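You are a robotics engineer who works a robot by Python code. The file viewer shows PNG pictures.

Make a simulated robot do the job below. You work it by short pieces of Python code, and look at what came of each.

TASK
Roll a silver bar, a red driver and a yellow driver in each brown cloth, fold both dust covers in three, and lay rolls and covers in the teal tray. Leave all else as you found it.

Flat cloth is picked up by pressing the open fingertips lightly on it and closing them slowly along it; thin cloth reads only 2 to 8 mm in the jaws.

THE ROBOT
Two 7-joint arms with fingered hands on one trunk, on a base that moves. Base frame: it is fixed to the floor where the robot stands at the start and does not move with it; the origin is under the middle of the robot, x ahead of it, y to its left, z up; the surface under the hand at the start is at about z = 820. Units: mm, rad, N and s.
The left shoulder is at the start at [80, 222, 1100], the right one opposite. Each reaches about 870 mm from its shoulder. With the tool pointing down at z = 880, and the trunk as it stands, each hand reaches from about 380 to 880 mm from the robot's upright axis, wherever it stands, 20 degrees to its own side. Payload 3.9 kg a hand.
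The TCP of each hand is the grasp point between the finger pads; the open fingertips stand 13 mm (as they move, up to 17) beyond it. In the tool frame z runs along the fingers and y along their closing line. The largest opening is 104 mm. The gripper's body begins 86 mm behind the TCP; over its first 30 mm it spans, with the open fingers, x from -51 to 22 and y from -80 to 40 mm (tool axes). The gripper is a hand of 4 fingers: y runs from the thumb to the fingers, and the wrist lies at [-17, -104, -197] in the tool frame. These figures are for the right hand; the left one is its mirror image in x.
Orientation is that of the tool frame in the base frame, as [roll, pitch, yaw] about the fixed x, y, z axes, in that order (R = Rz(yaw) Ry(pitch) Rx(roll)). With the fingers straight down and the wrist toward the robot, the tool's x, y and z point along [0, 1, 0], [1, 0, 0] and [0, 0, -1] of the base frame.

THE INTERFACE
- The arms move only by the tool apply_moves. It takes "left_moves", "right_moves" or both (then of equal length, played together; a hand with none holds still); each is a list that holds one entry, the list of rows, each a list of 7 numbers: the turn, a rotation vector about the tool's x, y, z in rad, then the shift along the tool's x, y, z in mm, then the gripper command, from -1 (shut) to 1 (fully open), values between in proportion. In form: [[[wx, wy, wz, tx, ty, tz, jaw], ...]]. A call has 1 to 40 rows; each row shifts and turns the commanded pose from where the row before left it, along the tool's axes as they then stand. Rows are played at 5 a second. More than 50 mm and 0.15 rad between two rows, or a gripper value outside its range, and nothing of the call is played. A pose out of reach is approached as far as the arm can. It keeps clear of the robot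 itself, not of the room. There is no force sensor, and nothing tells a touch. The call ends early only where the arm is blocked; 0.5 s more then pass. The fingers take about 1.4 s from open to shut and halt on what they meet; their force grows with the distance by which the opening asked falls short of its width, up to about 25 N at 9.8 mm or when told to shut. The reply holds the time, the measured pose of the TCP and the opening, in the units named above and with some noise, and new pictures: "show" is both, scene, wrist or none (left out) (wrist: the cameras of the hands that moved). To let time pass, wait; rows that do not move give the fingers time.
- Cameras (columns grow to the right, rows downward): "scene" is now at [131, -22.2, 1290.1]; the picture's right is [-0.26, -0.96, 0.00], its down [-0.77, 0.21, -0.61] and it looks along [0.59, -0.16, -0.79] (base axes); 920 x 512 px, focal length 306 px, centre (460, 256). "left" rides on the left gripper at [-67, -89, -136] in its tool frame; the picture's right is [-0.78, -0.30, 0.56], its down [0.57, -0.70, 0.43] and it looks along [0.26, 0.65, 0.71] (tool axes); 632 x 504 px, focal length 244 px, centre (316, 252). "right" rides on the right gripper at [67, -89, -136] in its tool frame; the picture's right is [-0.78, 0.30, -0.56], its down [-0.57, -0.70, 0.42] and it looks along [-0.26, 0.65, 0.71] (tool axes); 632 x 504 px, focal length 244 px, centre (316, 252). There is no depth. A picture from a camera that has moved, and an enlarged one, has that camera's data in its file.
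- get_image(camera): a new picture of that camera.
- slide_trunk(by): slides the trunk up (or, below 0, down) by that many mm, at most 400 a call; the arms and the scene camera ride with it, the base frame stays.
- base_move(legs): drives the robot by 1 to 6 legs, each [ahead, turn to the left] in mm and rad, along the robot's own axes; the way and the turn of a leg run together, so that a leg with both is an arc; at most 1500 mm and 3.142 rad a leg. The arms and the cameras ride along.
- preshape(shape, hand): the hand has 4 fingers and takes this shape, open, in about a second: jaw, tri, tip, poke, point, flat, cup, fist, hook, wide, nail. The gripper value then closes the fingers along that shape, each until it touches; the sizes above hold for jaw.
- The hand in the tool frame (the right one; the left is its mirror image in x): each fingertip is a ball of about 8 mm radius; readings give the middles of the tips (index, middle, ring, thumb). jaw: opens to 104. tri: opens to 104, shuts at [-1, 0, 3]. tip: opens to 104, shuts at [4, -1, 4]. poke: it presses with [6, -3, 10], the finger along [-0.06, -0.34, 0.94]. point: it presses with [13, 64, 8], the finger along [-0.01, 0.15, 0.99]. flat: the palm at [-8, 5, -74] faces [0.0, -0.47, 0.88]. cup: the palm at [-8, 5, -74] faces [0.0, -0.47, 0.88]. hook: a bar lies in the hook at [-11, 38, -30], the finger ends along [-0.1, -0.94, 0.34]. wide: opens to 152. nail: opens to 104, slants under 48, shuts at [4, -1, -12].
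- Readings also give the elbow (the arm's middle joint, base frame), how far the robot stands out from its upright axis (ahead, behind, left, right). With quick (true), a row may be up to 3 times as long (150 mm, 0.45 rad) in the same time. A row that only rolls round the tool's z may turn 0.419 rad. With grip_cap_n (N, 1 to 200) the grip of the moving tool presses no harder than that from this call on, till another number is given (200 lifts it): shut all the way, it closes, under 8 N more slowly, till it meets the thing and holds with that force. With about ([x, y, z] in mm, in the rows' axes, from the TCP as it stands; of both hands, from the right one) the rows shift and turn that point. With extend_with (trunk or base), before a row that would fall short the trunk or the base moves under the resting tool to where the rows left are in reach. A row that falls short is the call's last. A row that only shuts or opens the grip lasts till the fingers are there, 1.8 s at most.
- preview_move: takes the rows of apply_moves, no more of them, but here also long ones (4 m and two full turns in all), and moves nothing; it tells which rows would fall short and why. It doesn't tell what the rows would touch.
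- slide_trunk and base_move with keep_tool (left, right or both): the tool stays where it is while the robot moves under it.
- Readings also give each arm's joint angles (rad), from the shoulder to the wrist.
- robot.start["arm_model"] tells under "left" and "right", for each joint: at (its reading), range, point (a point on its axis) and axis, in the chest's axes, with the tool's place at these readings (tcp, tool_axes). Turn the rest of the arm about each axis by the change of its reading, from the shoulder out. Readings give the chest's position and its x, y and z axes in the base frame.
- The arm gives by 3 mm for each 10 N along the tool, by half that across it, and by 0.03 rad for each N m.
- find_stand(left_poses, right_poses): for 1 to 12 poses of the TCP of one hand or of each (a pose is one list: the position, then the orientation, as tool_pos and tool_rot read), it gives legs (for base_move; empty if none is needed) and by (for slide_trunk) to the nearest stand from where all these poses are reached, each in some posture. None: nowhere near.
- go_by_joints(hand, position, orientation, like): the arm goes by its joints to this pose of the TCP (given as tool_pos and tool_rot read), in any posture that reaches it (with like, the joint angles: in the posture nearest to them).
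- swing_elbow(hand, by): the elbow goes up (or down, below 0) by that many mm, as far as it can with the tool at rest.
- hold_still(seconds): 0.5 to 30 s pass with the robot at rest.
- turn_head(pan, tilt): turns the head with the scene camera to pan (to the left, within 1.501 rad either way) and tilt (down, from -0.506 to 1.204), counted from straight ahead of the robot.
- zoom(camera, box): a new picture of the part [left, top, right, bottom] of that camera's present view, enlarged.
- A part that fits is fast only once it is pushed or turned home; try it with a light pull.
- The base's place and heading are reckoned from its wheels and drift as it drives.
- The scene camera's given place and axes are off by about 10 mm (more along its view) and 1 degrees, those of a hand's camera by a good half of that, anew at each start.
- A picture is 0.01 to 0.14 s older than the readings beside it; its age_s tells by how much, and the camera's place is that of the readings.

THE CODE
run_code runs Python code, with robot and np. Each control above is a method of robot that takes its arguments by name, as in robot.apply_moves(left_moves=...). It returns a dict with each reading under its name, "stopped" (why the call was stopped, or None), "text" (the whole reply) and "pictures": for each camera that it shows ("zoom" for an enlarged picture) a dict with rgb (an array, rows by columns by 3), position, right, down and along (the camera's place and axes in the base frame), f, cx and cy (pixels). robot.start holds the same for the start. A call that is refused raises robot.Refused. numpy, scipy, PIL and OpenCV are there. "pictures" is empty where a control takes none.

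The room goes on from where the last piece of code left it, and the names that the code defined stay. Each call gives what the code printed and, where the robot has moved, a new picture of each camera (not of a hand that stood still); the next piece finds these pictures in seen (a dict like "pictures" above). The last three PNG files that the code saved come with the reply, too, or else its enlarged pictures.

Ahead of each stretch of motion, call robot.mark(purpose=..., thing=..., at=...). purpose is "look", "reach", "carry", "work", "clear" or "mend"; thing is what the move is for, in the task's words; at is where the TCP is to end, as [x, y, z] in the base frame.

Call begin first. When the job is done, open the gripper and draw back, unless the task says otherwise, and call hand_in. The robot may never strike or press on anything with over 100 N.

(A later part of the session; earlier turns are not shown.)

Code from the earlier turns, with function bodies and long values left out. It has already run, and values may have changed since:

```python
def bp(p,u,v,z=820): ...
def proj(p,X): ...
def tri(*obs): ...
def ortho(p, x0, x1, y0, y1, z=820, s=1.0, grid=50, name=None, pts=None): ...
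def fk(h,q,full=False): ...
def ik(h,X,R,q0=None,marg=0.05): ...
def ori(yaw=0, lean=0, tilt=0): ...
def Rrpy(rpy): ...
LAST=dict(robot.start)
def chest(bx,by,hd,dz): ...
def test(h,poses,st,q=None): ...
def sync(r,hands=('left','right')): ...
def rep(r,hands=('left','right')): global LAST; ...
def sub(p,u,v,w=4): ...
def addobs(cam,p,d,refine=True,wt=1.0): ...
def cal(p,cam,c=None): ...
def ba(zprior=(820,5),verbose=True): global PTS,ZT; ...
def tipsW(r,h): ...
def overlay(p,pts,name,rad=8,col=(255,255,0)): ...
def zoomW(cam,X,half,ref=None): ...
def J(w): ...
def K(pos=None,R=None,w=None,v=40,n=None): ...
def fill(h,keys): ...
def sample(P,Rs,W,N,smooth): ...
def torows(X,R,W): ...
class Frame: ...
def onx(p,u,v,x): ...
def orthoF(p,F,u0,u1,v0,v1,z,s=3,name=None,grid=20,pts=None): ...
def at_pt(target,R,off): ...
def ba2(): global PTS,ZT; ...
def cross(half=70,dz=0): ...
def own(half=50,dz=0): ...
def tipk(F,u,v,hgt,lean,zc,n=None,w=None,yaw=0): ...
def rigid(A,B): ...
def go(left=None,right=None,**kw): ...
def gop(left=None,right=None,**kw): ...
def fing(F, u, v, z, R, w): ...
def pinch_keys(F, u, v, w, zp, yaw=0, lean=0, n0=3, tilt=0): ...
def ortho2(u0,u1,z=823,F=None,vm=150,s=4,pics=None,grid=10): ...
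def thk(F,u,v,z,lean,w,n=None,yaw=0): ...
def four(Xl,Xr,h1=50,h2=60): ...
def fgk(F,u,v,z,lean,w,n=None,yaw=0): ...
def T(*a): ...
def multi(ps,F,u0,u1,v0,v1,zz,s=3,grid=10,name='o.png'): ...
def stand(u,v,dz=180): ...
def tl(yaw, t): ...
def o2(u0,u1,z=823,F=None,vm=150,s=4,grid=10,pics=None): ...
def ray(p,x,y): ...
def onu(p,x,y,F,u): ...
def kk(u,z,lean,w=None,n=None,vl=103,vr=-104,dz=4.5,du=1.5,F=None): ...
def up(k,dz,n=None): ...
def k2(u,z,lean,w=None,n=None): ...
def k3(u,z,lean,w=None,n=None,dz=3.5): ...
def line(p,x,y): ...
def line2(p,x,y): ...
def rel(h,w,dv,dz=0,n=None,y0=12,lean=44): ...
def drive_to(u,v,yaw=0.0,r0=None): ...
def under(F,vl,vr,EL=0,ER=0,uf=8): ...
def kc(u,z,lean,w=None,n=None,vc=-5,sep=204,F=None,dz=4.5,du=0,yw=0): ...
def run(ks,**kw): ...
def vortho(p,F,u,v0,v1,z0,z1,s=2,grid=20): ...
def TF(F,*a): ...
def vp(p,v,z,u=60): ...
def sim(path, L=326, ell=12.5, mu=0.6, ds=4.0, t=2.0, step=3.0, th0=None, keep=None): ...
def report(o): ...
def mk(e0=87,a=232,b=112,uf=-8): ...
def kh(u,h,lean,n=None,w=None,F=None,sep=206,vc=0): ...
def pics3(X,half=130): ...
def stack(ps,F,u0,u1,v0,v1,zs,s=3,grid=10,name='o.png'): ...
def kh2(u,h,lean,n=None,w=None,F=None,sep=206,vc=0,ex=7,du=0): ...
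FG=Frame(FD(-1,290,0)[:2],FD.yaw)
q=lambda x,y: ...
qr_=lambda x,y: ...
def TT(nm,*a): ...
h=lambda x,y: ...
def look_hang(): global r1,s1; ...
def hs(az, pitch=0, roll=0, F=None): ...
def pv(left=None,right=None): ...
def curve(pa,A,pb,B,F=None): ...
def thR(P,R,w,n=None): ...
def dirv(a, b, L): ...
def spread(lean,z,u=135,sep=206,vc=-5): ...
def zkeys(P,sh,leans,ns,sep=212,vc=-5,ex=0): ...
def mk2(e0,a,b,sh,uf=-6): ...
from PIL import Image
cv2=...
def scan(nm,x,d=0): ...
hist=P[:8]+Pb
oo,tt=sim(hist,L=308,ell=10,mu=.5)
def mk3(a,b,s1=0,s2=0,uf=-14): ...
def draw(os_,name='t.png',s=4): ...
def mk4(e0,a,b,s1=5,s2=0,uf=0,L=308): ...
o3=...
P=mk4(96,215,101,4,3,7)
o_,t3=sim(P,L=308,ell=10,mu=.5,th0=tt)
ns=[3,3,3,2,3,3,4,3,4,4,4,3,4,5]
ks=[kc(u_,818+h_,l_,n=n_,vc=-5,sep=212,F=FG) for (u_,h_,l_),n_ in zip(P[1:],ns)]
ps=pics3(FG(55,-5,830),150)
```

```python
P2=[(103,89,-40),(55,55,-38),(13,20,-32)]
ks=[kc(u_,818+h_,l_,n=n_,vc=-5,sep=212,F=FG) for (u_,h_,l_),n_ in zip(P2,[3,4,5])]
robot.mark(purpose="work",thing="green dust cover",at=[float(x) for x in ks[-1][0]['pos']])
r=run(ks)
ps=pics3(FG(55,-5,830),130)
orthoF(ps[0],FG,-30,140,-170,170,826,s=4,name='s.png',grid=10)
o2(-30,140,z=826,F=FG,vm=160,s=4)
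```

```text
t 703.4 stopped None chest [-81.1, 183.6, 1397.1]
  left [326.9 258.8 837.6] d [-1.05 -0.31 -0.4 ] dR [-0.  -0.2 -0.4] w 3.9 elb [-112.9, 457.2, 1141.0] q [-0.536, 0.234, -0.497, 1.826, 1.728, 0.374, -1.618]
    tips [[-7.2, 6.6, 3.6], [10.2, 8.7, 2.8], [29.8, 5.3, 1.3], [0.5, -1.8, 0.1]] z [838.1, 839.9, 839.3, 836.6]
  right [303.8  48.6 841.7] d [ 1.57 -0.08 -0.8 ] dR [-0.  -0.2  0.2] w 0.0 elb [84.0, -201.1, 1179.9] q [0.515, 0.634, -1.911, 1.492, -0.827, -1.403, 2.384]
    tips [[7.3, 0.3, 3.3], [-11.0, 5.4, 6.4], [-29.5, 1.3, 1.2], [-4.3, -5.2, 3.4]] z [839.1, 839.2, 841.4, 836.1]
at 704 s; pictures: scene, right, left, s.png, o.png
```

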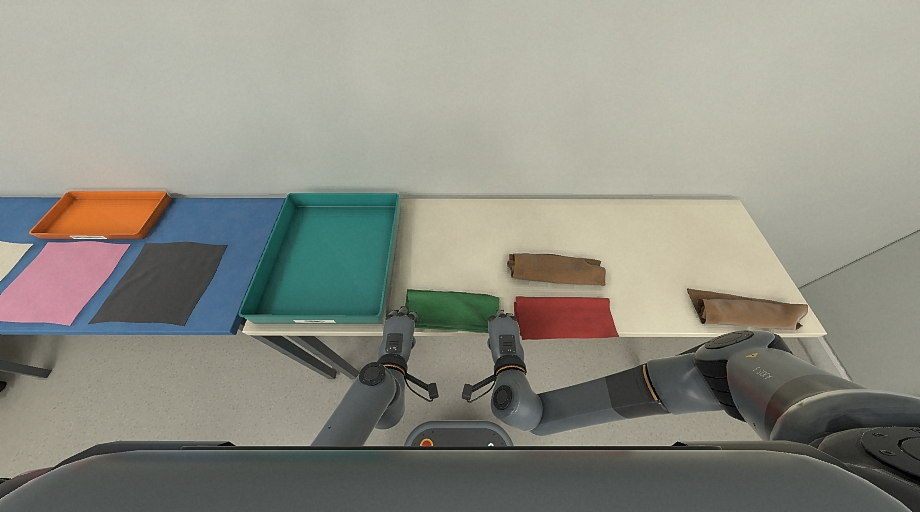

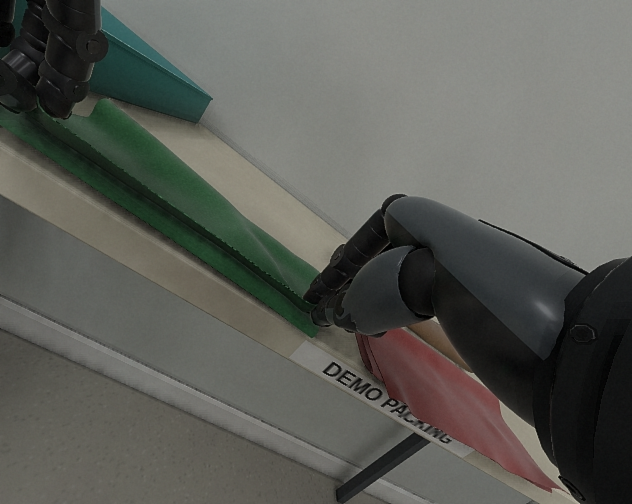

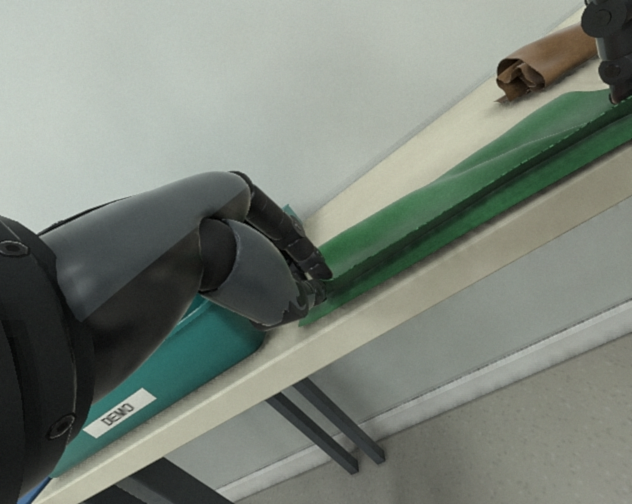

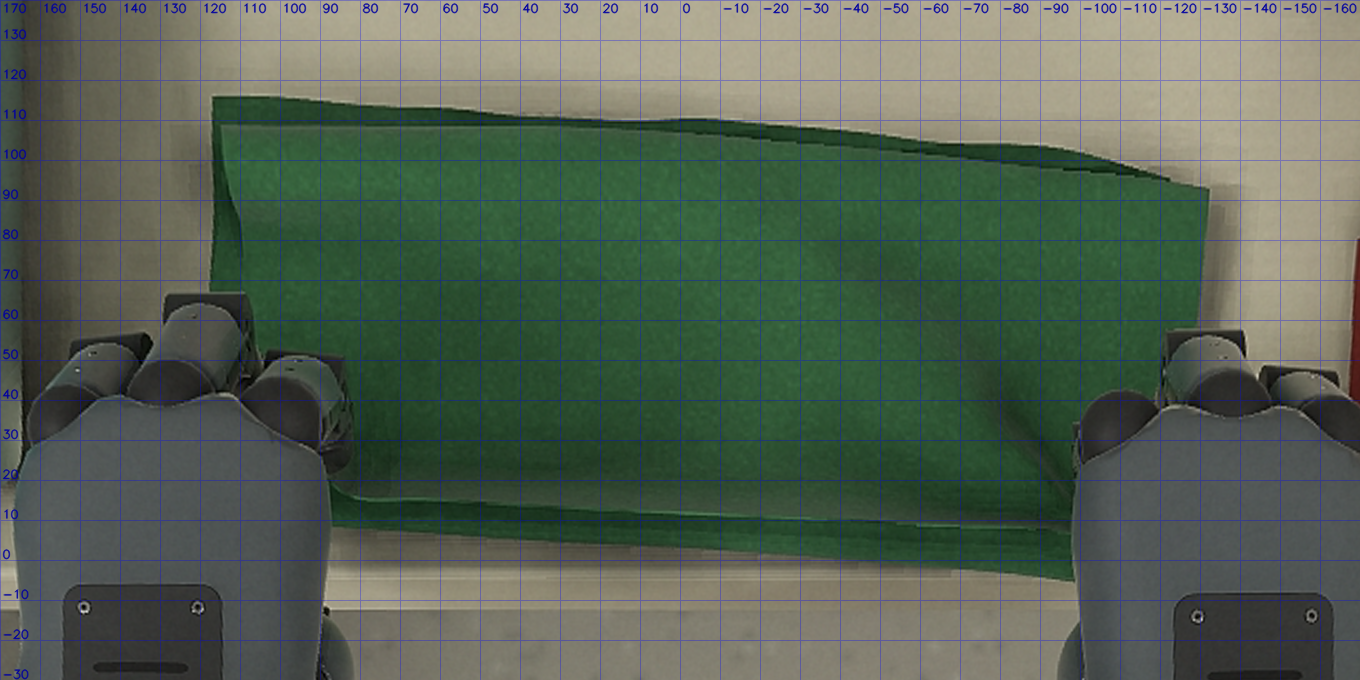

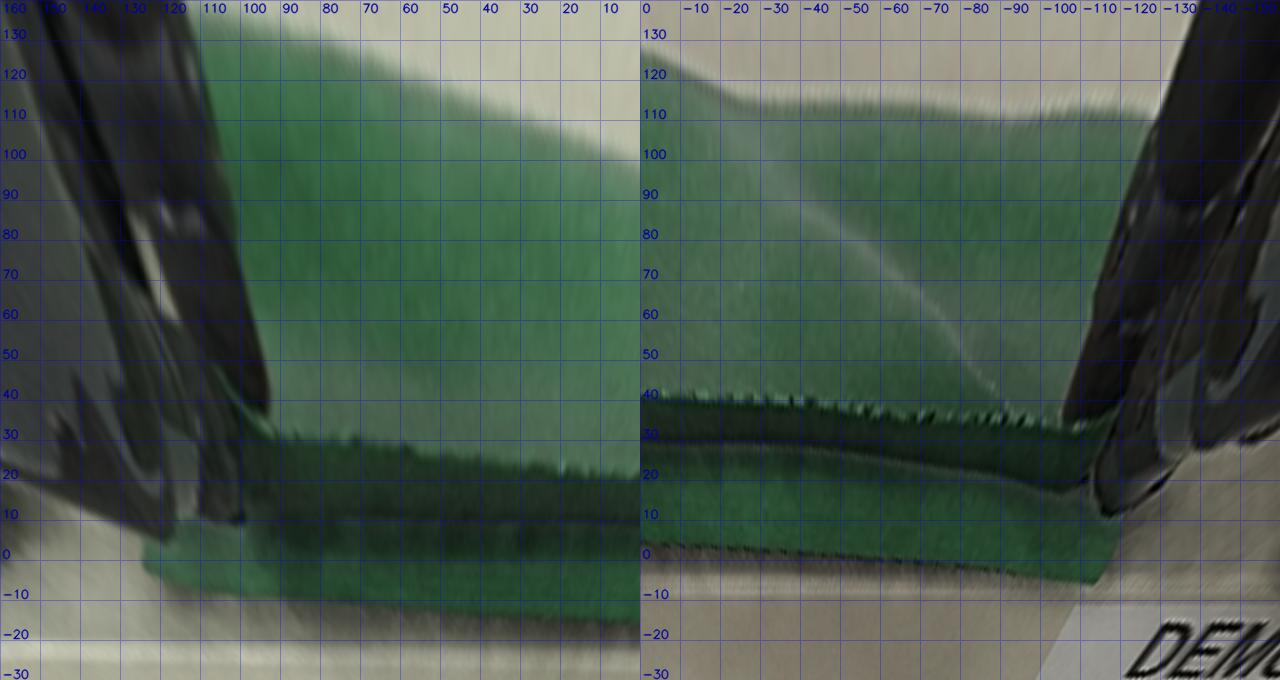

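```python
vl,vr=101,-111
L=[thk(FG,4,vl,838,-32,0,n=2),thk(FG,2,vl,840,-32,20,n=2),thk(FG,-30,vl-2,832,-28,60,n=4)]
R_=[thk(FG,-1,vr,844,-32,0,n=2),thk(FG,-3,vr,845,-32,20,n=2),thk(FG,-34,vr+2,836,-28,60,n=4)]
robot.mark(purpose="clear",thing="green dust cover",at=[float(x) for x in L[-1]['pos']])
r=gop(left=L,right=R_)
ps=pics3(FG(55,-5,830),130)
orthoF(ps[0],FG,-30,140,-170,170,826,s=4,name='s.png',grid=10)
o2(-30,140,z=826,F=FG,vm=160,s=4)
```

```text
t 706.0 stopped None chest [-81.1, 183.2, 1395.7]
  left [317.1 258.6 852.2] d [-0.7   0.26 -0.76] dR [ 0.1 -0.  -0.2] w 58.4 elb [-110.9, 484.0, 1146.1] q [-0.536, 0.332, -0.51, 1.932, 2.091, 0.443, -1.895]
    tips [[-9.8, 37.3, 5.0], [11.2, 37.4, 4.5], [32.8, 36.8, 1.3], [0.0, -39.0, 2.9]] z [865.3, 865.8, 868.4, 831.3]
  right [290.2  52.  855.7] d [ 1.6  -0.36 -1.26] dR [-0.2 -0.4  0.2] w 58.4 elb [83.9, -214.1, 1189.1] q [0.529, 0.689, -1.911, 1.627, -0.775, -1.41, 2.314]
    tips [[10.6, 38.8, 4.4], [-11.5, 37.7, 3.3], [-32.6, 37.9, 0.3], [-0.3, -38.4, 3.4]] z [870.3, 870.7, 873.5, 834.4]
at 706 s; pictures: scene, right, left, s.png, o.png
```

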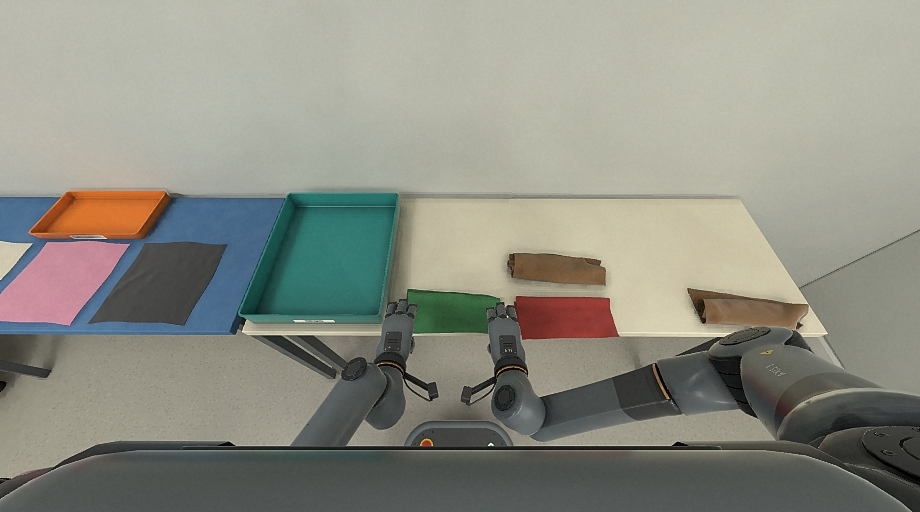

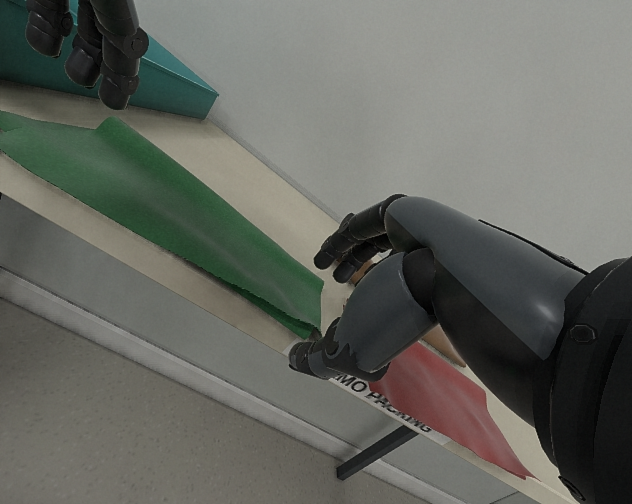

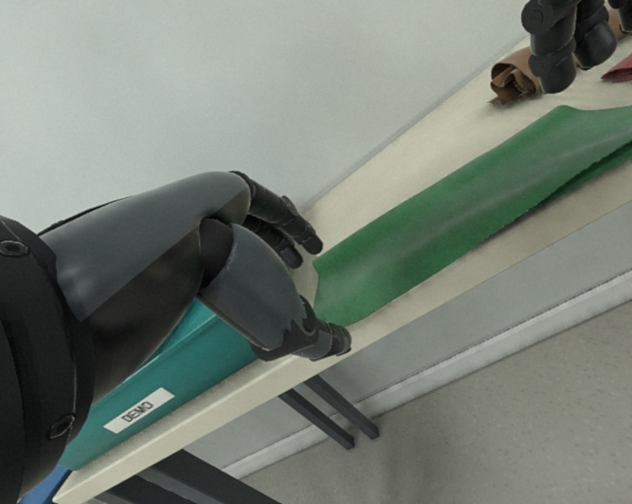

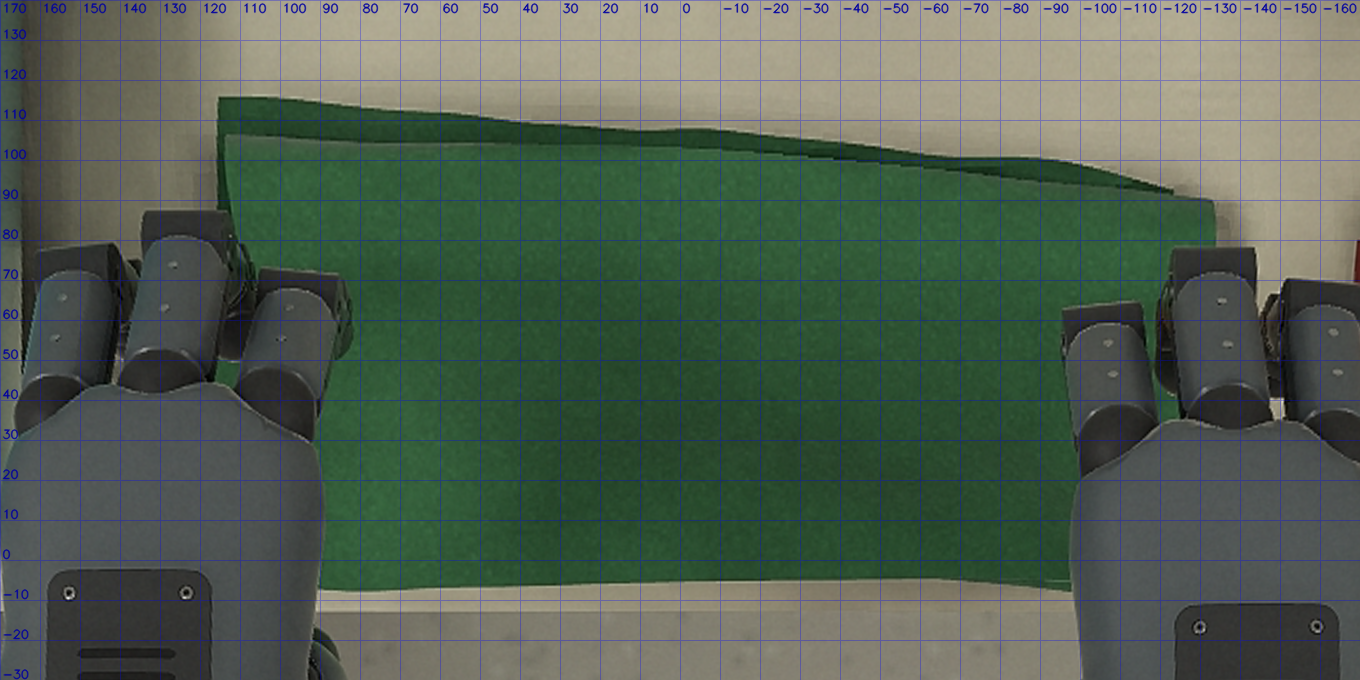

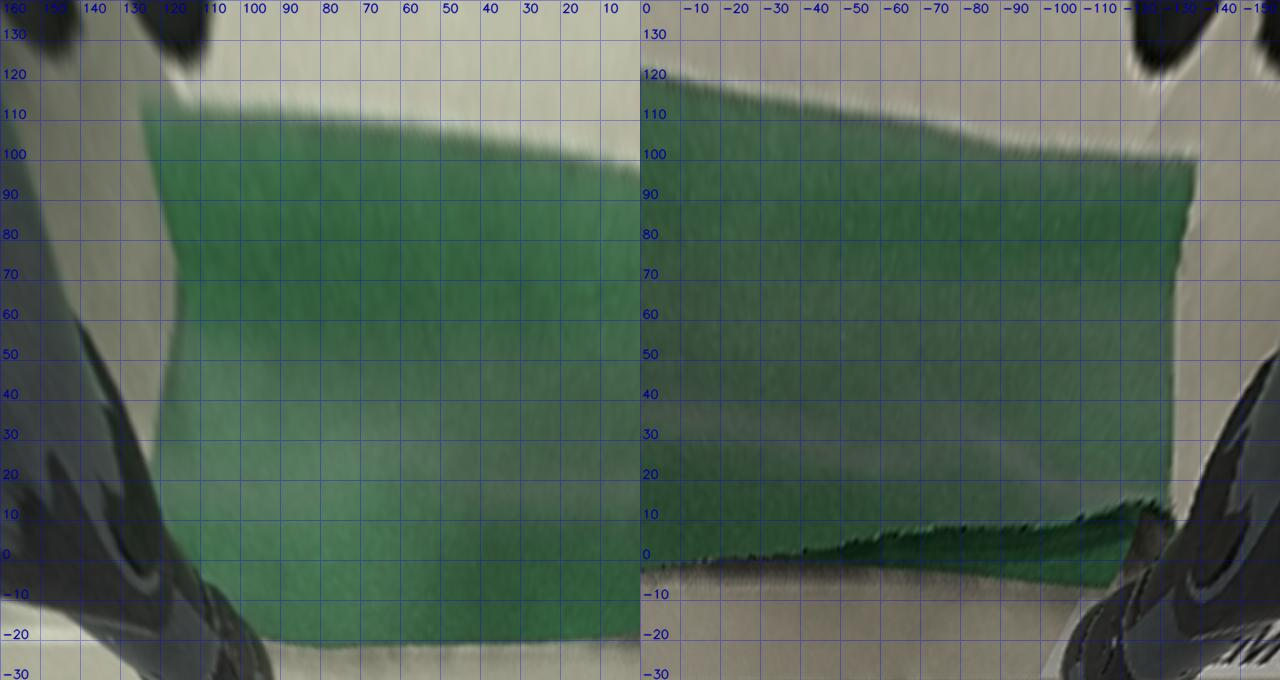

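```python
vl,vr=96,-103
L=[fgk(FG,52,vl,842,-25,70,n=2),fgk(FG,52,vl,827,-25,70,n=2),K(n=1),fgk(FG,22,vl,827,-25,70,n=5),fgk(FG,23,vl,846,-30,66,n=2)]
R_=[fgk(FG,48,vr,846,-25,70,n=2),fgk(FG,48,vr,831.5,-25,70,n=2),K(n=1),fgk(FG,34,vr,831.5,-25,70,n=5),fgk(FG,33,vr,851,-30,66,n=2)]
robot.mark(purpose="reach",thing="green dust cover",at=[float(x) for x in L[-1]['pos']])
r=gop(left=L,right=R_)
ps=pics3(FG(45,-5,830),120)
orthoF(ps[0],FG,-50,120,-170,170,826,s=4,name='s.png',grid=10)
a_=zoomW('left',FG(-10,90,820),60);b_=zoomW('right',FG(-10,-95,820),60)
Image.fromarray(np.hstack([a_['rgb'],b_['rgb']])).save('h.png')
```

```text
t 708.9 stopped None chest [-80.9, 183.3, 1396.1]
  left [299.  258.1 828.9] d [-1.04  0.61 -0.06] dR [ 0.1  0.1 -0.3] w 66.0 elb [-132.0, 451.1, 1149.0] q [-0.606, 0.216, -0.497, 1.85, 1.73, 0.353, -1.655]
    tips [[-9.9, 39.7, 3.8], [11.8, 39.6, 3.9], [32.9, 40.3, 0.7], [0.0, -41.2, 2.9]] z [845.4, 845.3, 848.4, 805.9]
  right [287.8  59.2 833.3] d [ 1.98  0.46 -0.66] dR [-0.1 -0.4  0.3] w 66.7 elb [78.0, -195.9, 1172.8] q [0.489, 0.613, -1.911, 1.492, -0.82, -1.408, 2.365]
    tips [[11.2, 42.5, 4.0], [-10.9, 40.6, 4.3], [-32.7, 40.0, 1.5], [0.0, -39.7, 3.3]] z [851.3, 850.1, 852.3, 810.4]
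at 709 s; pictures: scene, right, left, s.png, h.png
```

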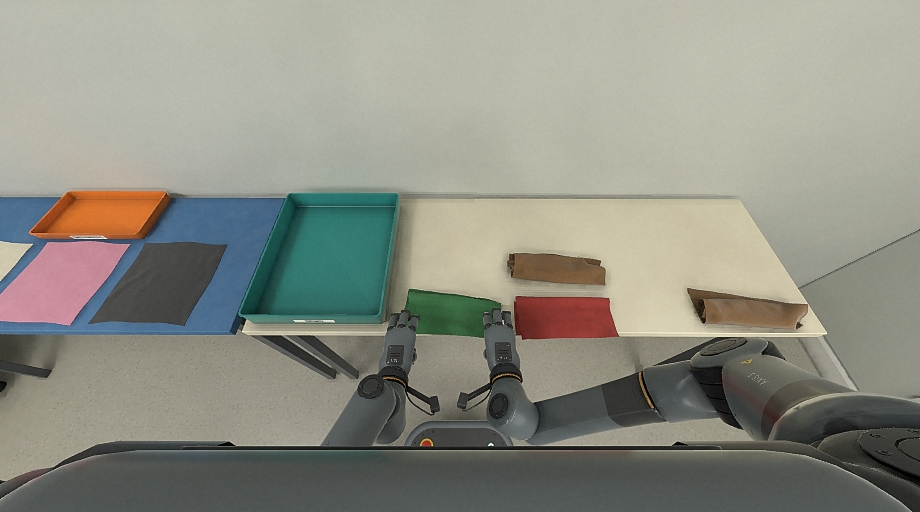

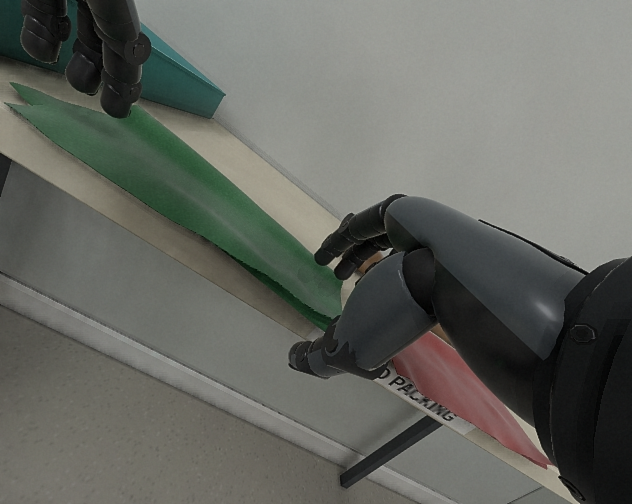

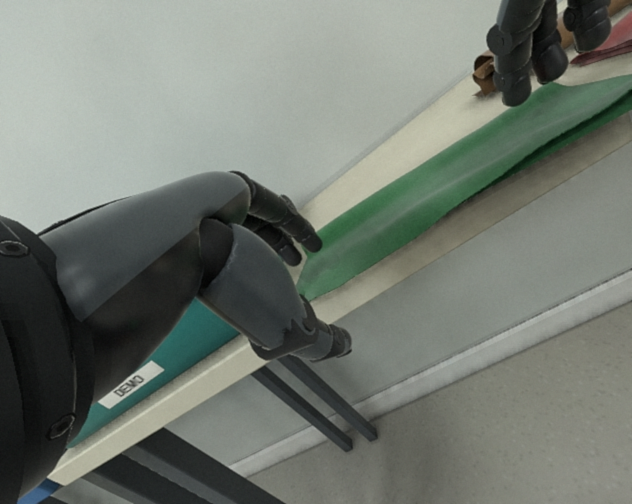

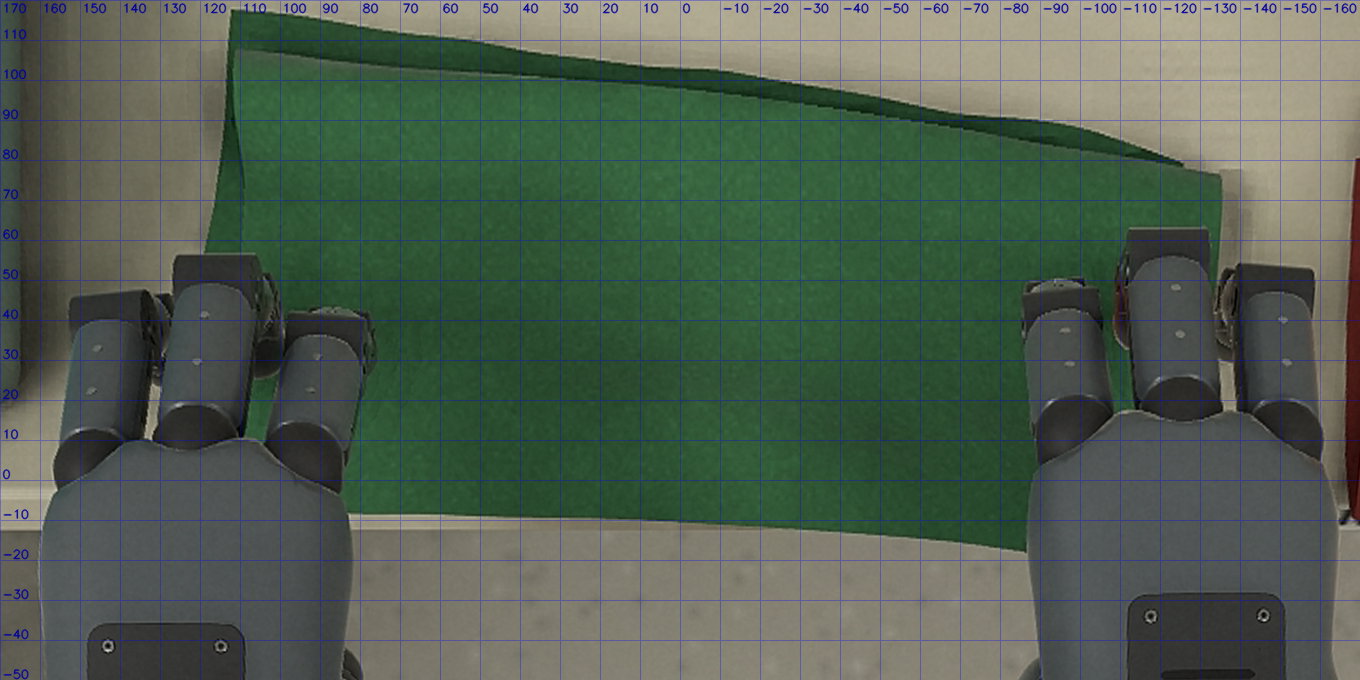

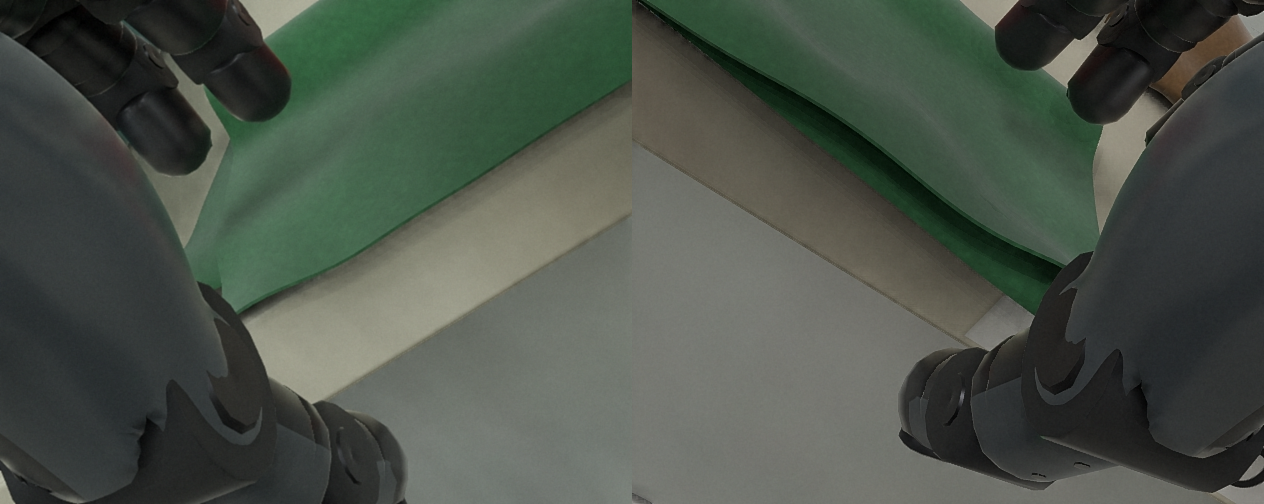

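```python
def tipsW(h,r=None):
    r=r or LAST;X=np.array(r[h+'_tool_pos']);R=Rrpy(r[h+'_tool_rot']);return [X+R@np.array(t) for t in r[h+'_fingertips']]
def ovl(p_,Xs,rad=8,sc=1):
    im=p_['rgb'].copy()
    for X in Xs:
        t=proj(p_,X);rr=rad*p_['f']/((X-p_['position'])@p_['along']);cv2.circle(im,(int(t[0]),int(t[1])),int(rr),(255,255,0),1,cv2.LINE_AA)
    return im
TL,TR=tipsW('left'),tipsW('right')
a_=zoomW('right',TL[1],40);b_=zoomW('left',TR[1],40);c_=zoomW('left',TL[0],30);d_=zoomW('right',TR[0],30)
Image.fromarray(np.vstack([np.hstack([ovl(a_,TL),ovl(b_,TR)]),np.hstack([ovl(c_,TL),ovl(d_,TR)])])).save('h.png')
print([FG.inv(t).round(1) for t in TL],[FG.inv(t).round(1) for t in TR],FG.inv(a_['position']),FG.inv(b_['position']))
```

```text
[array([ 20.7,  86.4, 845.4]), array([ 20.7, 108.1, 845.3]), array([ 19.9, 129.2, 848.4]), array([-49.9,  96.7, 805.9])] [array([ 36. , -90.9, 851.3]), array([  34.7, -113. ,  850.1]), array([  32.9, -134.8,  852.3]), array([ -35.2, -102.5,  810.4])] [-151.34  -33.79  907.98] [-167.59   35.43  900.27]
at 709 s; pictures: h.png
```

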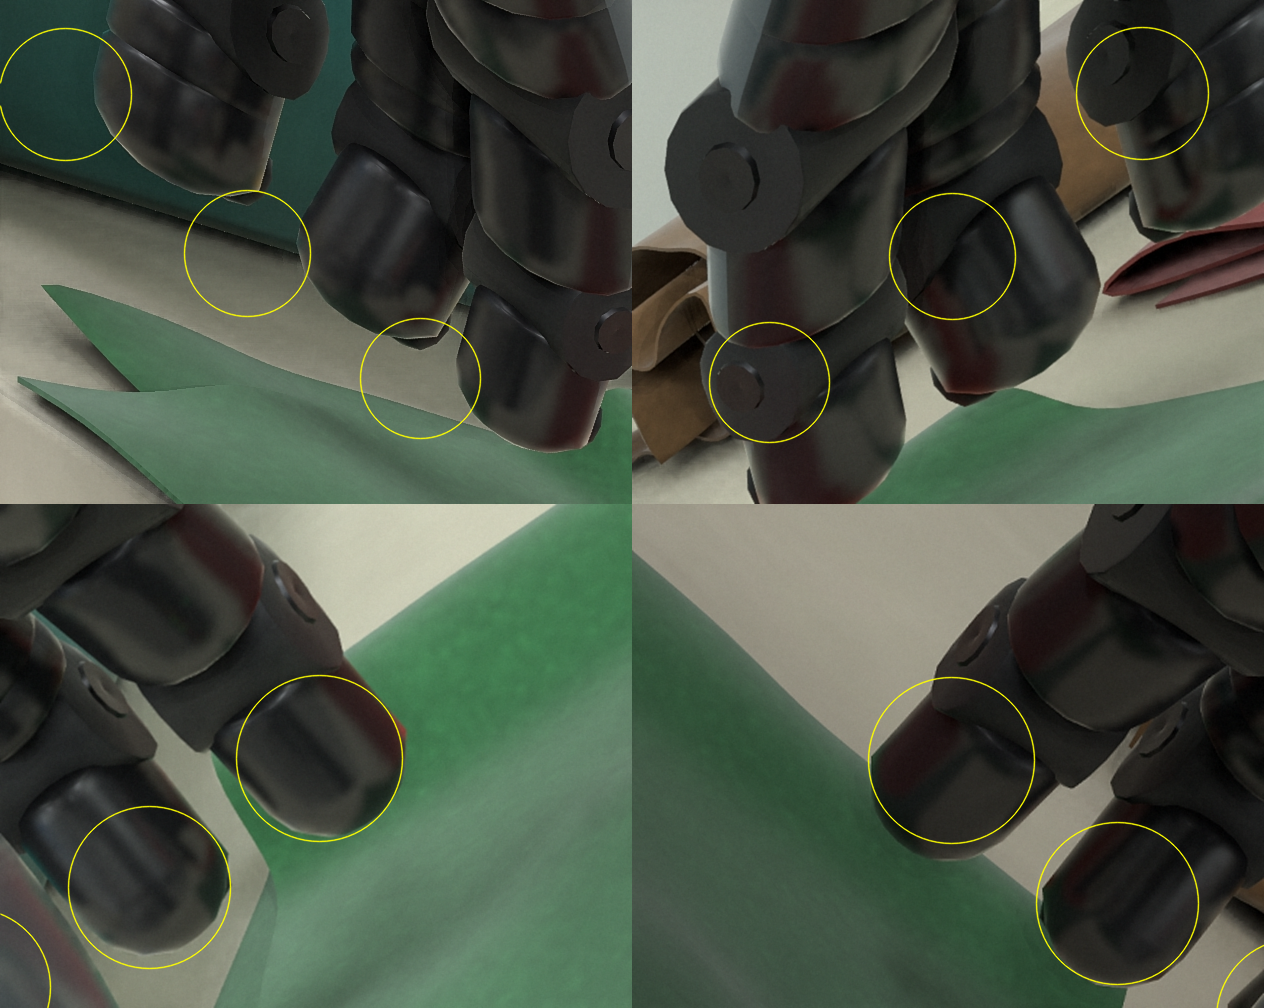

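```python
from scipy.optimize import least_squares
def f_(d):
    D=FG(*d)-FG(0,0,0);e=[]
    for X,t in zip(TL[:2],[(532,382),(378,264)]): e+=list(np.array(proj(a_,X+D))-t)
    for X,t in zip(TR[:2],[(195,447),(372,317)]): e+=list(np.array(proj(b_,X-D))-t)
    return e
s_=least_squares(f_,[0,0,0.]);print(s_.x.round(1),s_.fun.round(0))
# table edge seen by each hand camera
for nm,p_,pts in (('L',ps[1],[(120,420),(240,340)]),('R',ps[2],[(30,150),(270,315)])):
    pass
sc=zoomW('scene',FG(-20,100,860),70);sr=zoomW('scene',FG(-10,-110,860),70)
ims=[]
for h_,p_,sg in(('left',sc,1),('right',sr,-1)):
    X=np.array(LAST[h_+'_tool_pos']);R=Rrpy(LAST[h_+'_tool_rot'])
    ims.append(ovl(p_,tipsW(h_)))
Image.fromarray(np.hstack(ims)).save('s.png')
def edge_ov(p_):
    im=cv2.resize(p_['rgb'],None,fx=1.5,fy=1.5)
    for z_,c in((822,(255,0,0)),(797,(0,0,255))):
        for v_ in range(-300,300,10):
            X=FG(0,v_,z_)
            if (X-p_['position'])@p_['along']>10:
                t=np.array(proj(p_,X))*1.5;cv2.circle(im,(int(t[0]),int(t[1])),1,c,-1)
    return im
Image.fromarray(np.hstack([edge_ov(ps[1]),edge_ov(ps[2])])).save('h.png')
```

```text
[11.  -4.9  6.8] [  7.  -8.   3.  -6. -13.  -7.   2.  -5.]
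at 709 s; pictures: s.png, h.png
```

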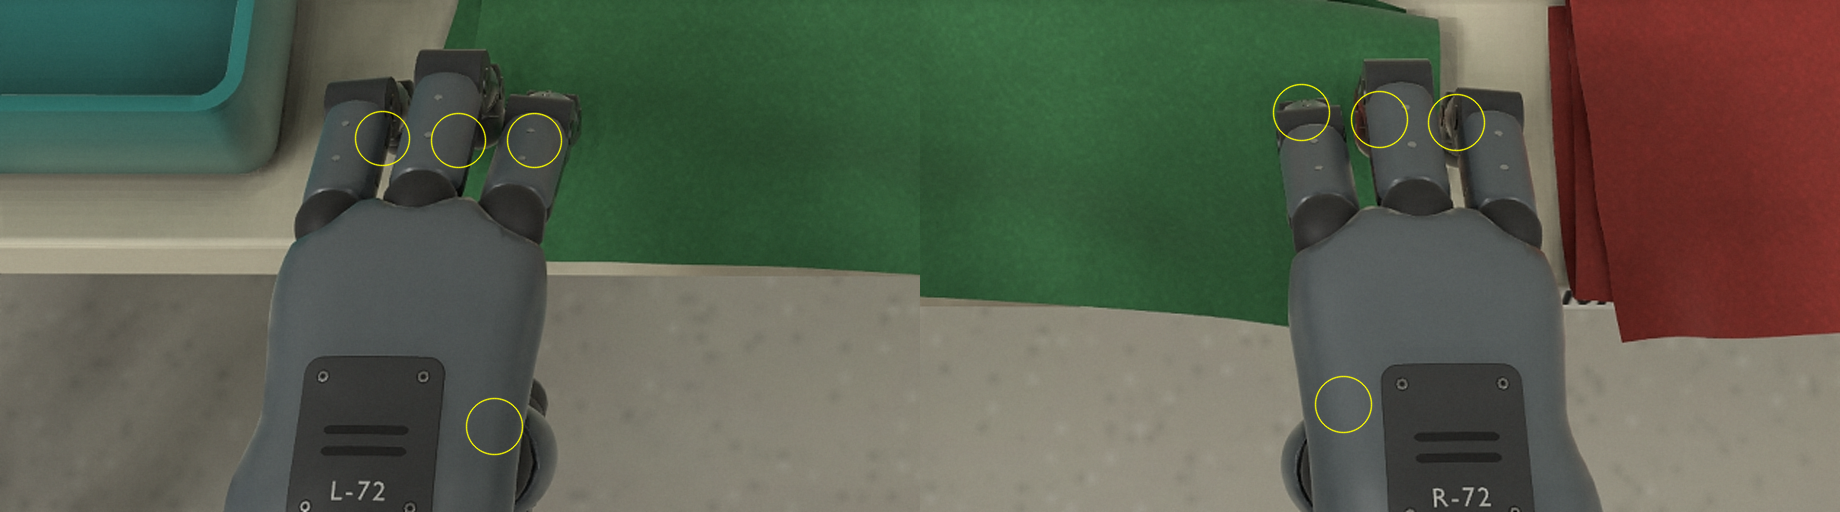

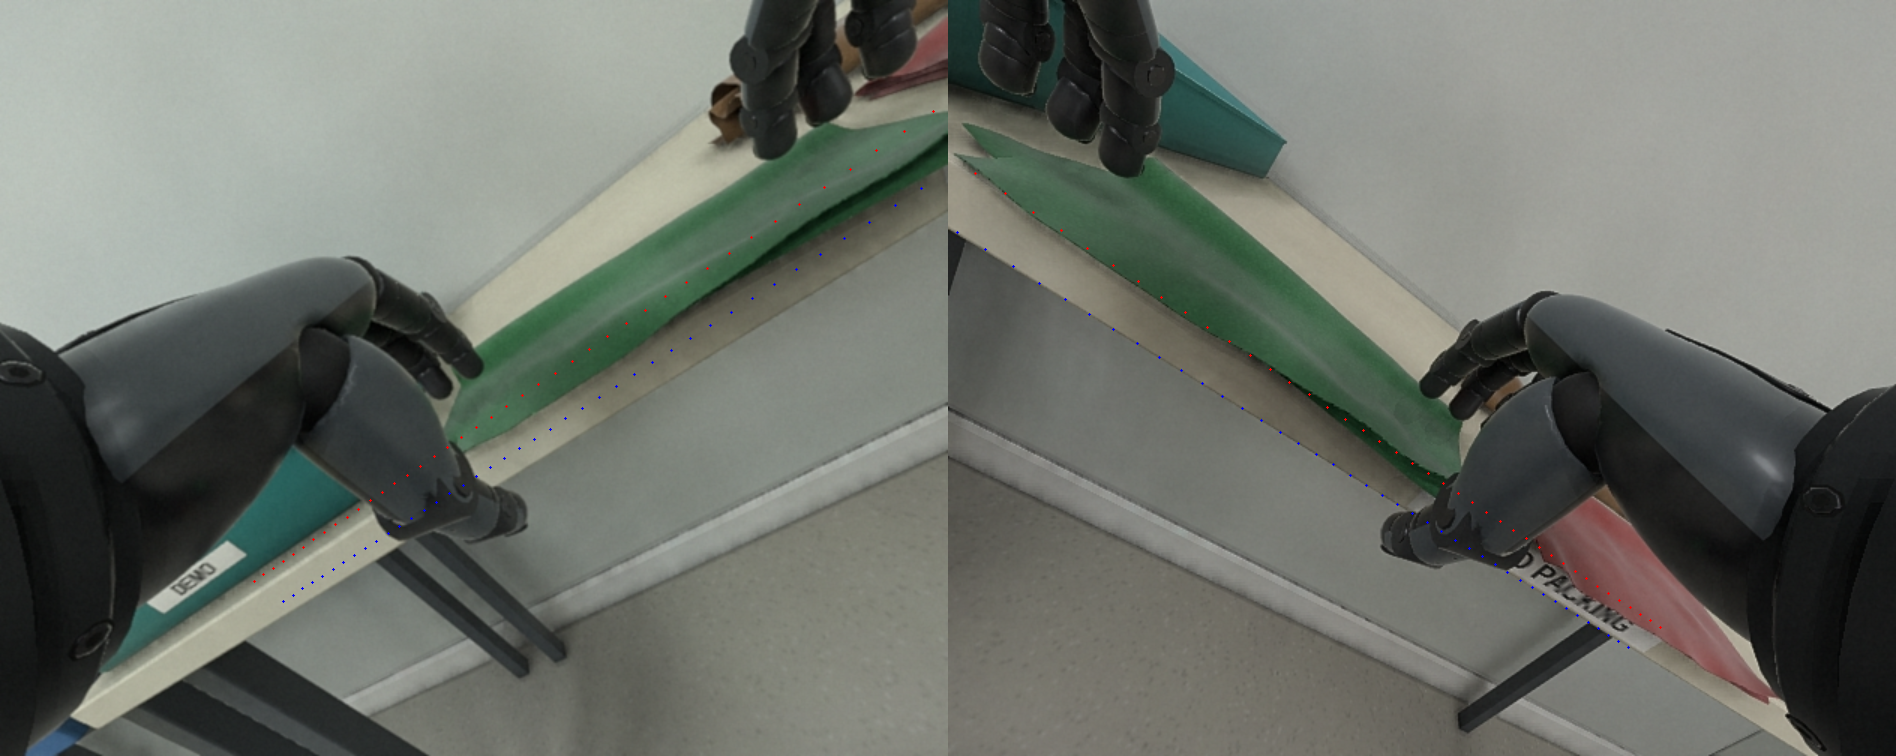

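```python
class Off:
    def __init__(s,F,d): s.F=F;s.d=np.array(d,float);s.yaw=F.yaw
    def __call__(s,u,v,z): return s.F(u-s.d[0],v-s.d[1],z-s.d[2])
    def R(s,*a,**k): return s.F.R(*a,**k)
    def inv(s,X): return s.F.inv(X)+s.d
FL=Off(FG,(10,-4.5,7))
vl,vr=95,-103
L=[fgk(FL,56,vl,845,-25,70,n=2),fgk(FL,56,vl,831,-25,70,n=2),K(n=1),fgk(FL,25,vl,831,-25,70,n=5),fgk(FL,26,vl,850,-30,66,n=2)]
R_=[fgk(FG,35,vr,845,-26,68,n=2),fgk(FG,35,vr,831.5,-26,68,n=2),K(n=1),fgk(FG,33,vr,831.5,-26,68,n=5),fgk(FG,33,vr,851,-30,66,n=2)]
robot.mark(purpose="reach",thing="green dust cover",at=[float(x) for x in L[-1]['pos']])
r=gop(left=L,right=R_)
ps=pics3(FG(45,-5,830),120)
orthoF(ps[0],FG,-50,120,-170,170,826,s=4,name='s.png',grid=10)
a_=zoomW('right',FG(-10,90,820),60);b_=zoomW('left',FG(-20,-95,815),60)
Image.fromarray(np.hstack([a_['rgb'],b_['rgb']])).save('h.png')
```

```text
t 711.8 stopped None chest [-80.8, 183.2, 1396.1]
  left [292.6 262.4 826. ] d [-0.91  0.59  0.04] dR [ 0.  -0.1 -0.3] w 65.5 elb [-135.9, 452.0, 1151.0] q [-0.62, 0.22, -0.506, 1.845, 1.658, 0.356, -1.585]
    tips [[-9.9, 39.7, 3.8], [11.8, 39.6, 3.9], [32.7, 39.6, 1.4], [0.6, -39.9, 3.1]] z [842.6, 842.5, 844.7, 803.3]
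  right [287.8  59.2 832.7] d [ 1.98  0.46 -1.26] dR [ 0.1 -0.2  0.2] w 66.2 elb [79.9, -196.1, 1174.2] q [0.497, 0.611, -1.922, 1.494, -0.81, -1.41, 2.372]
    tips [[9.5, 40.7, 3.2], [-10.9, 40.6, 4.3], [-33.2, 41.5, 1.3], [-0.3, -40.6, 2.9]] z [850.4, 849.4, 852.4, 809.8]
at 712 s; pictures: scene, left, s.png, h.png
```

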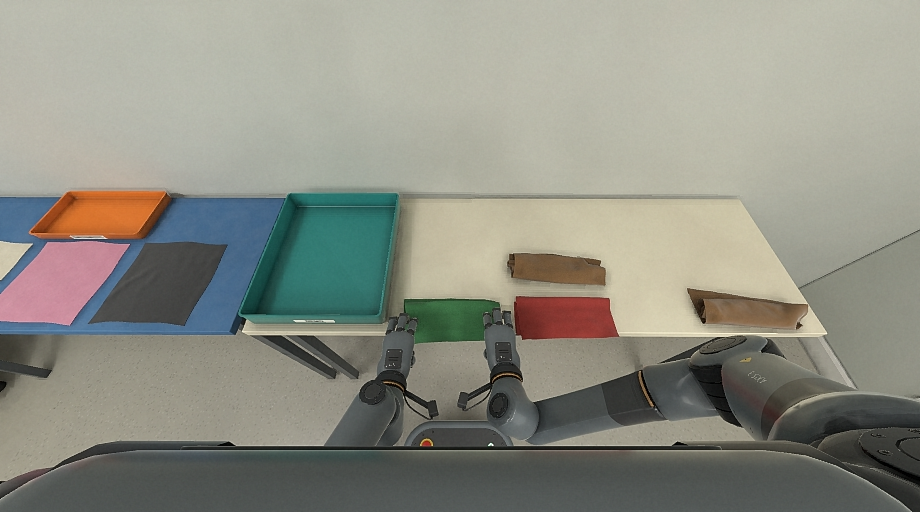

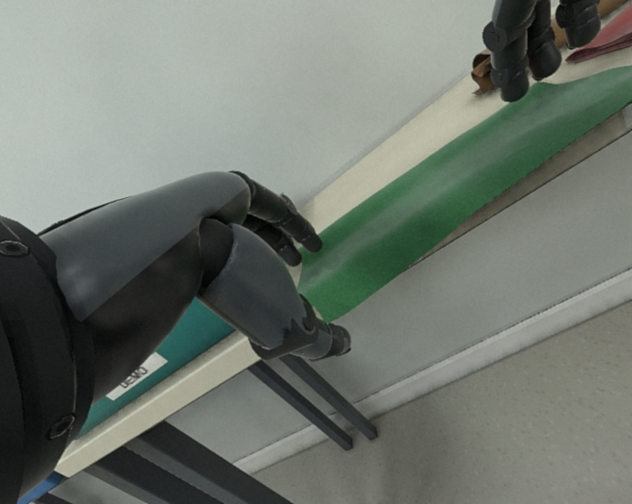

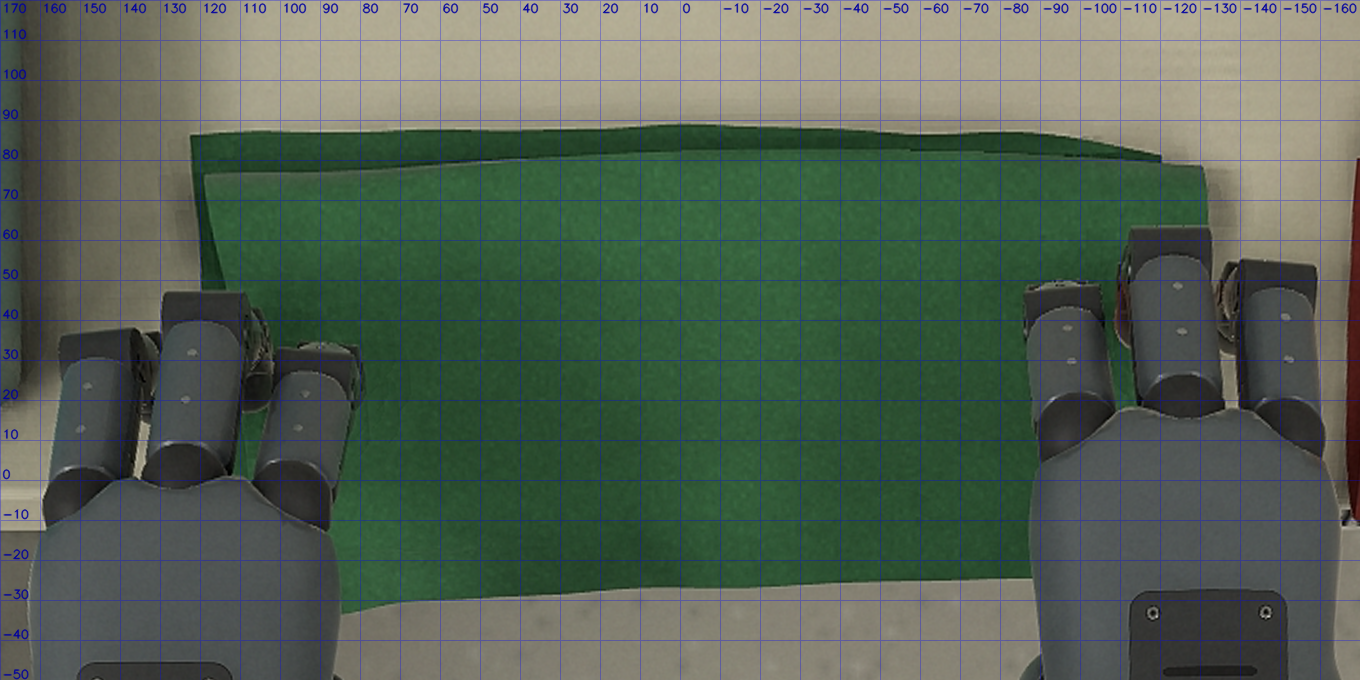

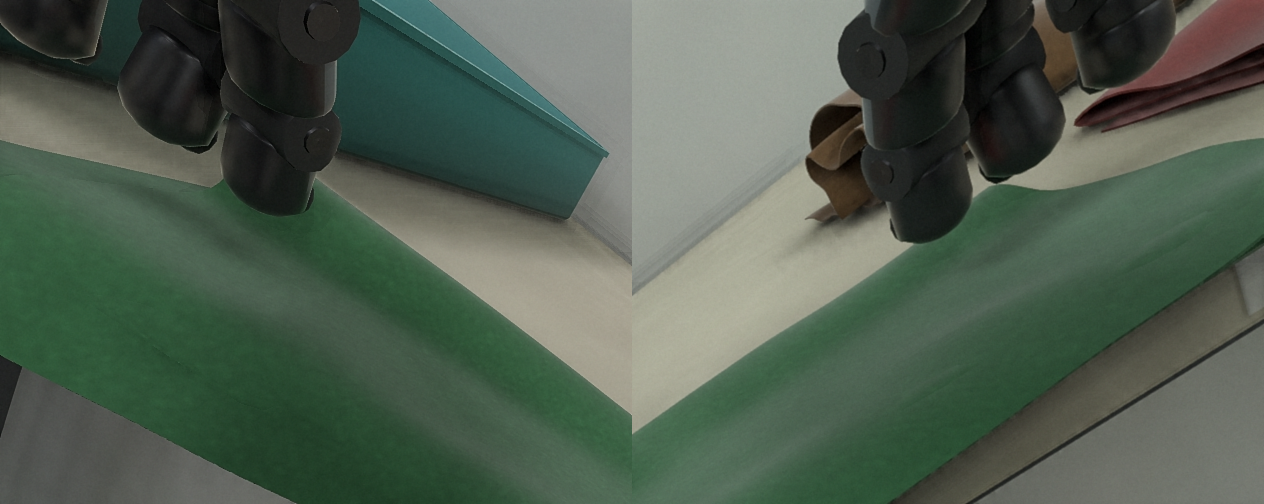

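```python
ZT0=zoomW('scene',FG(215,345,840),170)
vl,vr=96,-101
def ogrip(F,v,E=0,u0=-46):
    return [thk(F,E+u0,v,788,-40,70,n=2),thk(F,E-12,v,794,-40,62,n=3),thk(F,E-11,v,817,-36,42,n=3),thk(F,E-6,v,829,-28,26,n=2),thk(F,E,v,833,-26,16,n=2),thk(F,E+2,v,835,-24,2,n=2),K(w=0,n=1)]
L=ogrip(FL,vl);R_=ogrip(FG,vr,u0=-40)
print(pv(L,R_))
robot.mark(purpose="reach",thing="green dust cover",at=[float(x) for x in L[-2]['pos']])
r=gop(left=L[:3],right=R_[:3])
a_=zoomW('left',FG(-20,95,818),50);b_=zoomW('right',FG(-10,-101,825),50)
c_=zoomW('right',FG(-10,95,825),50);d_=zoomW('left',FG(-20,-101,818),50)
Image.fromarray(np.vstack([np.hstack([a_['rgb'],b_['rgb']]),np.hstack([c_['rgb'],d_['rgb']])])).save('h.png')
Image.fromarray(ZT0['rgb']).resize((1840,1024),Image.LANCZOS).save('s.png')
```

```text
every row is in reach
t 714.0 stopped None chest [-80.6, 183.4, 1396.5]
  left [315.9 260.5 830. ] d [-0.58  0.49 -0.06] dR [ 0.1 -0.2 -0.2] w 41.6 elb [-116.1, 454.1, 1142.0] q [-0.545, 0.23, -0.569, 1.752, 1.358, 0.456, -1.271]
    tips [[-8.6, 26.3, 4.3], [11.3, 29.0, 4.6], [32.3, 27.5, 0.4], [0.4, -29.4, 2.7]] z [842.0, 843.4, 846.0, 810.5]
  right [303.9  59.4 835.9] d [ 1.94  0.61 -1.16] dR [-0.  -0.4  0.2] w 40.2 elb [81.9, -183.0, 1167.1] q [0.494, 0.562, -1.925, 1.391, -0.874, -1.456, 2.424]
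    tips [[8.6, 26.9, 4.0], [-11.0, 29.8, 4.4], [-31.8, 26.4, -0.6], [0.2, -26.1, 3.0]] z [848.7, 850.1, 852.1, 818.0]
at 714 s; pictures: scene, right, left, h.png, s.png
```

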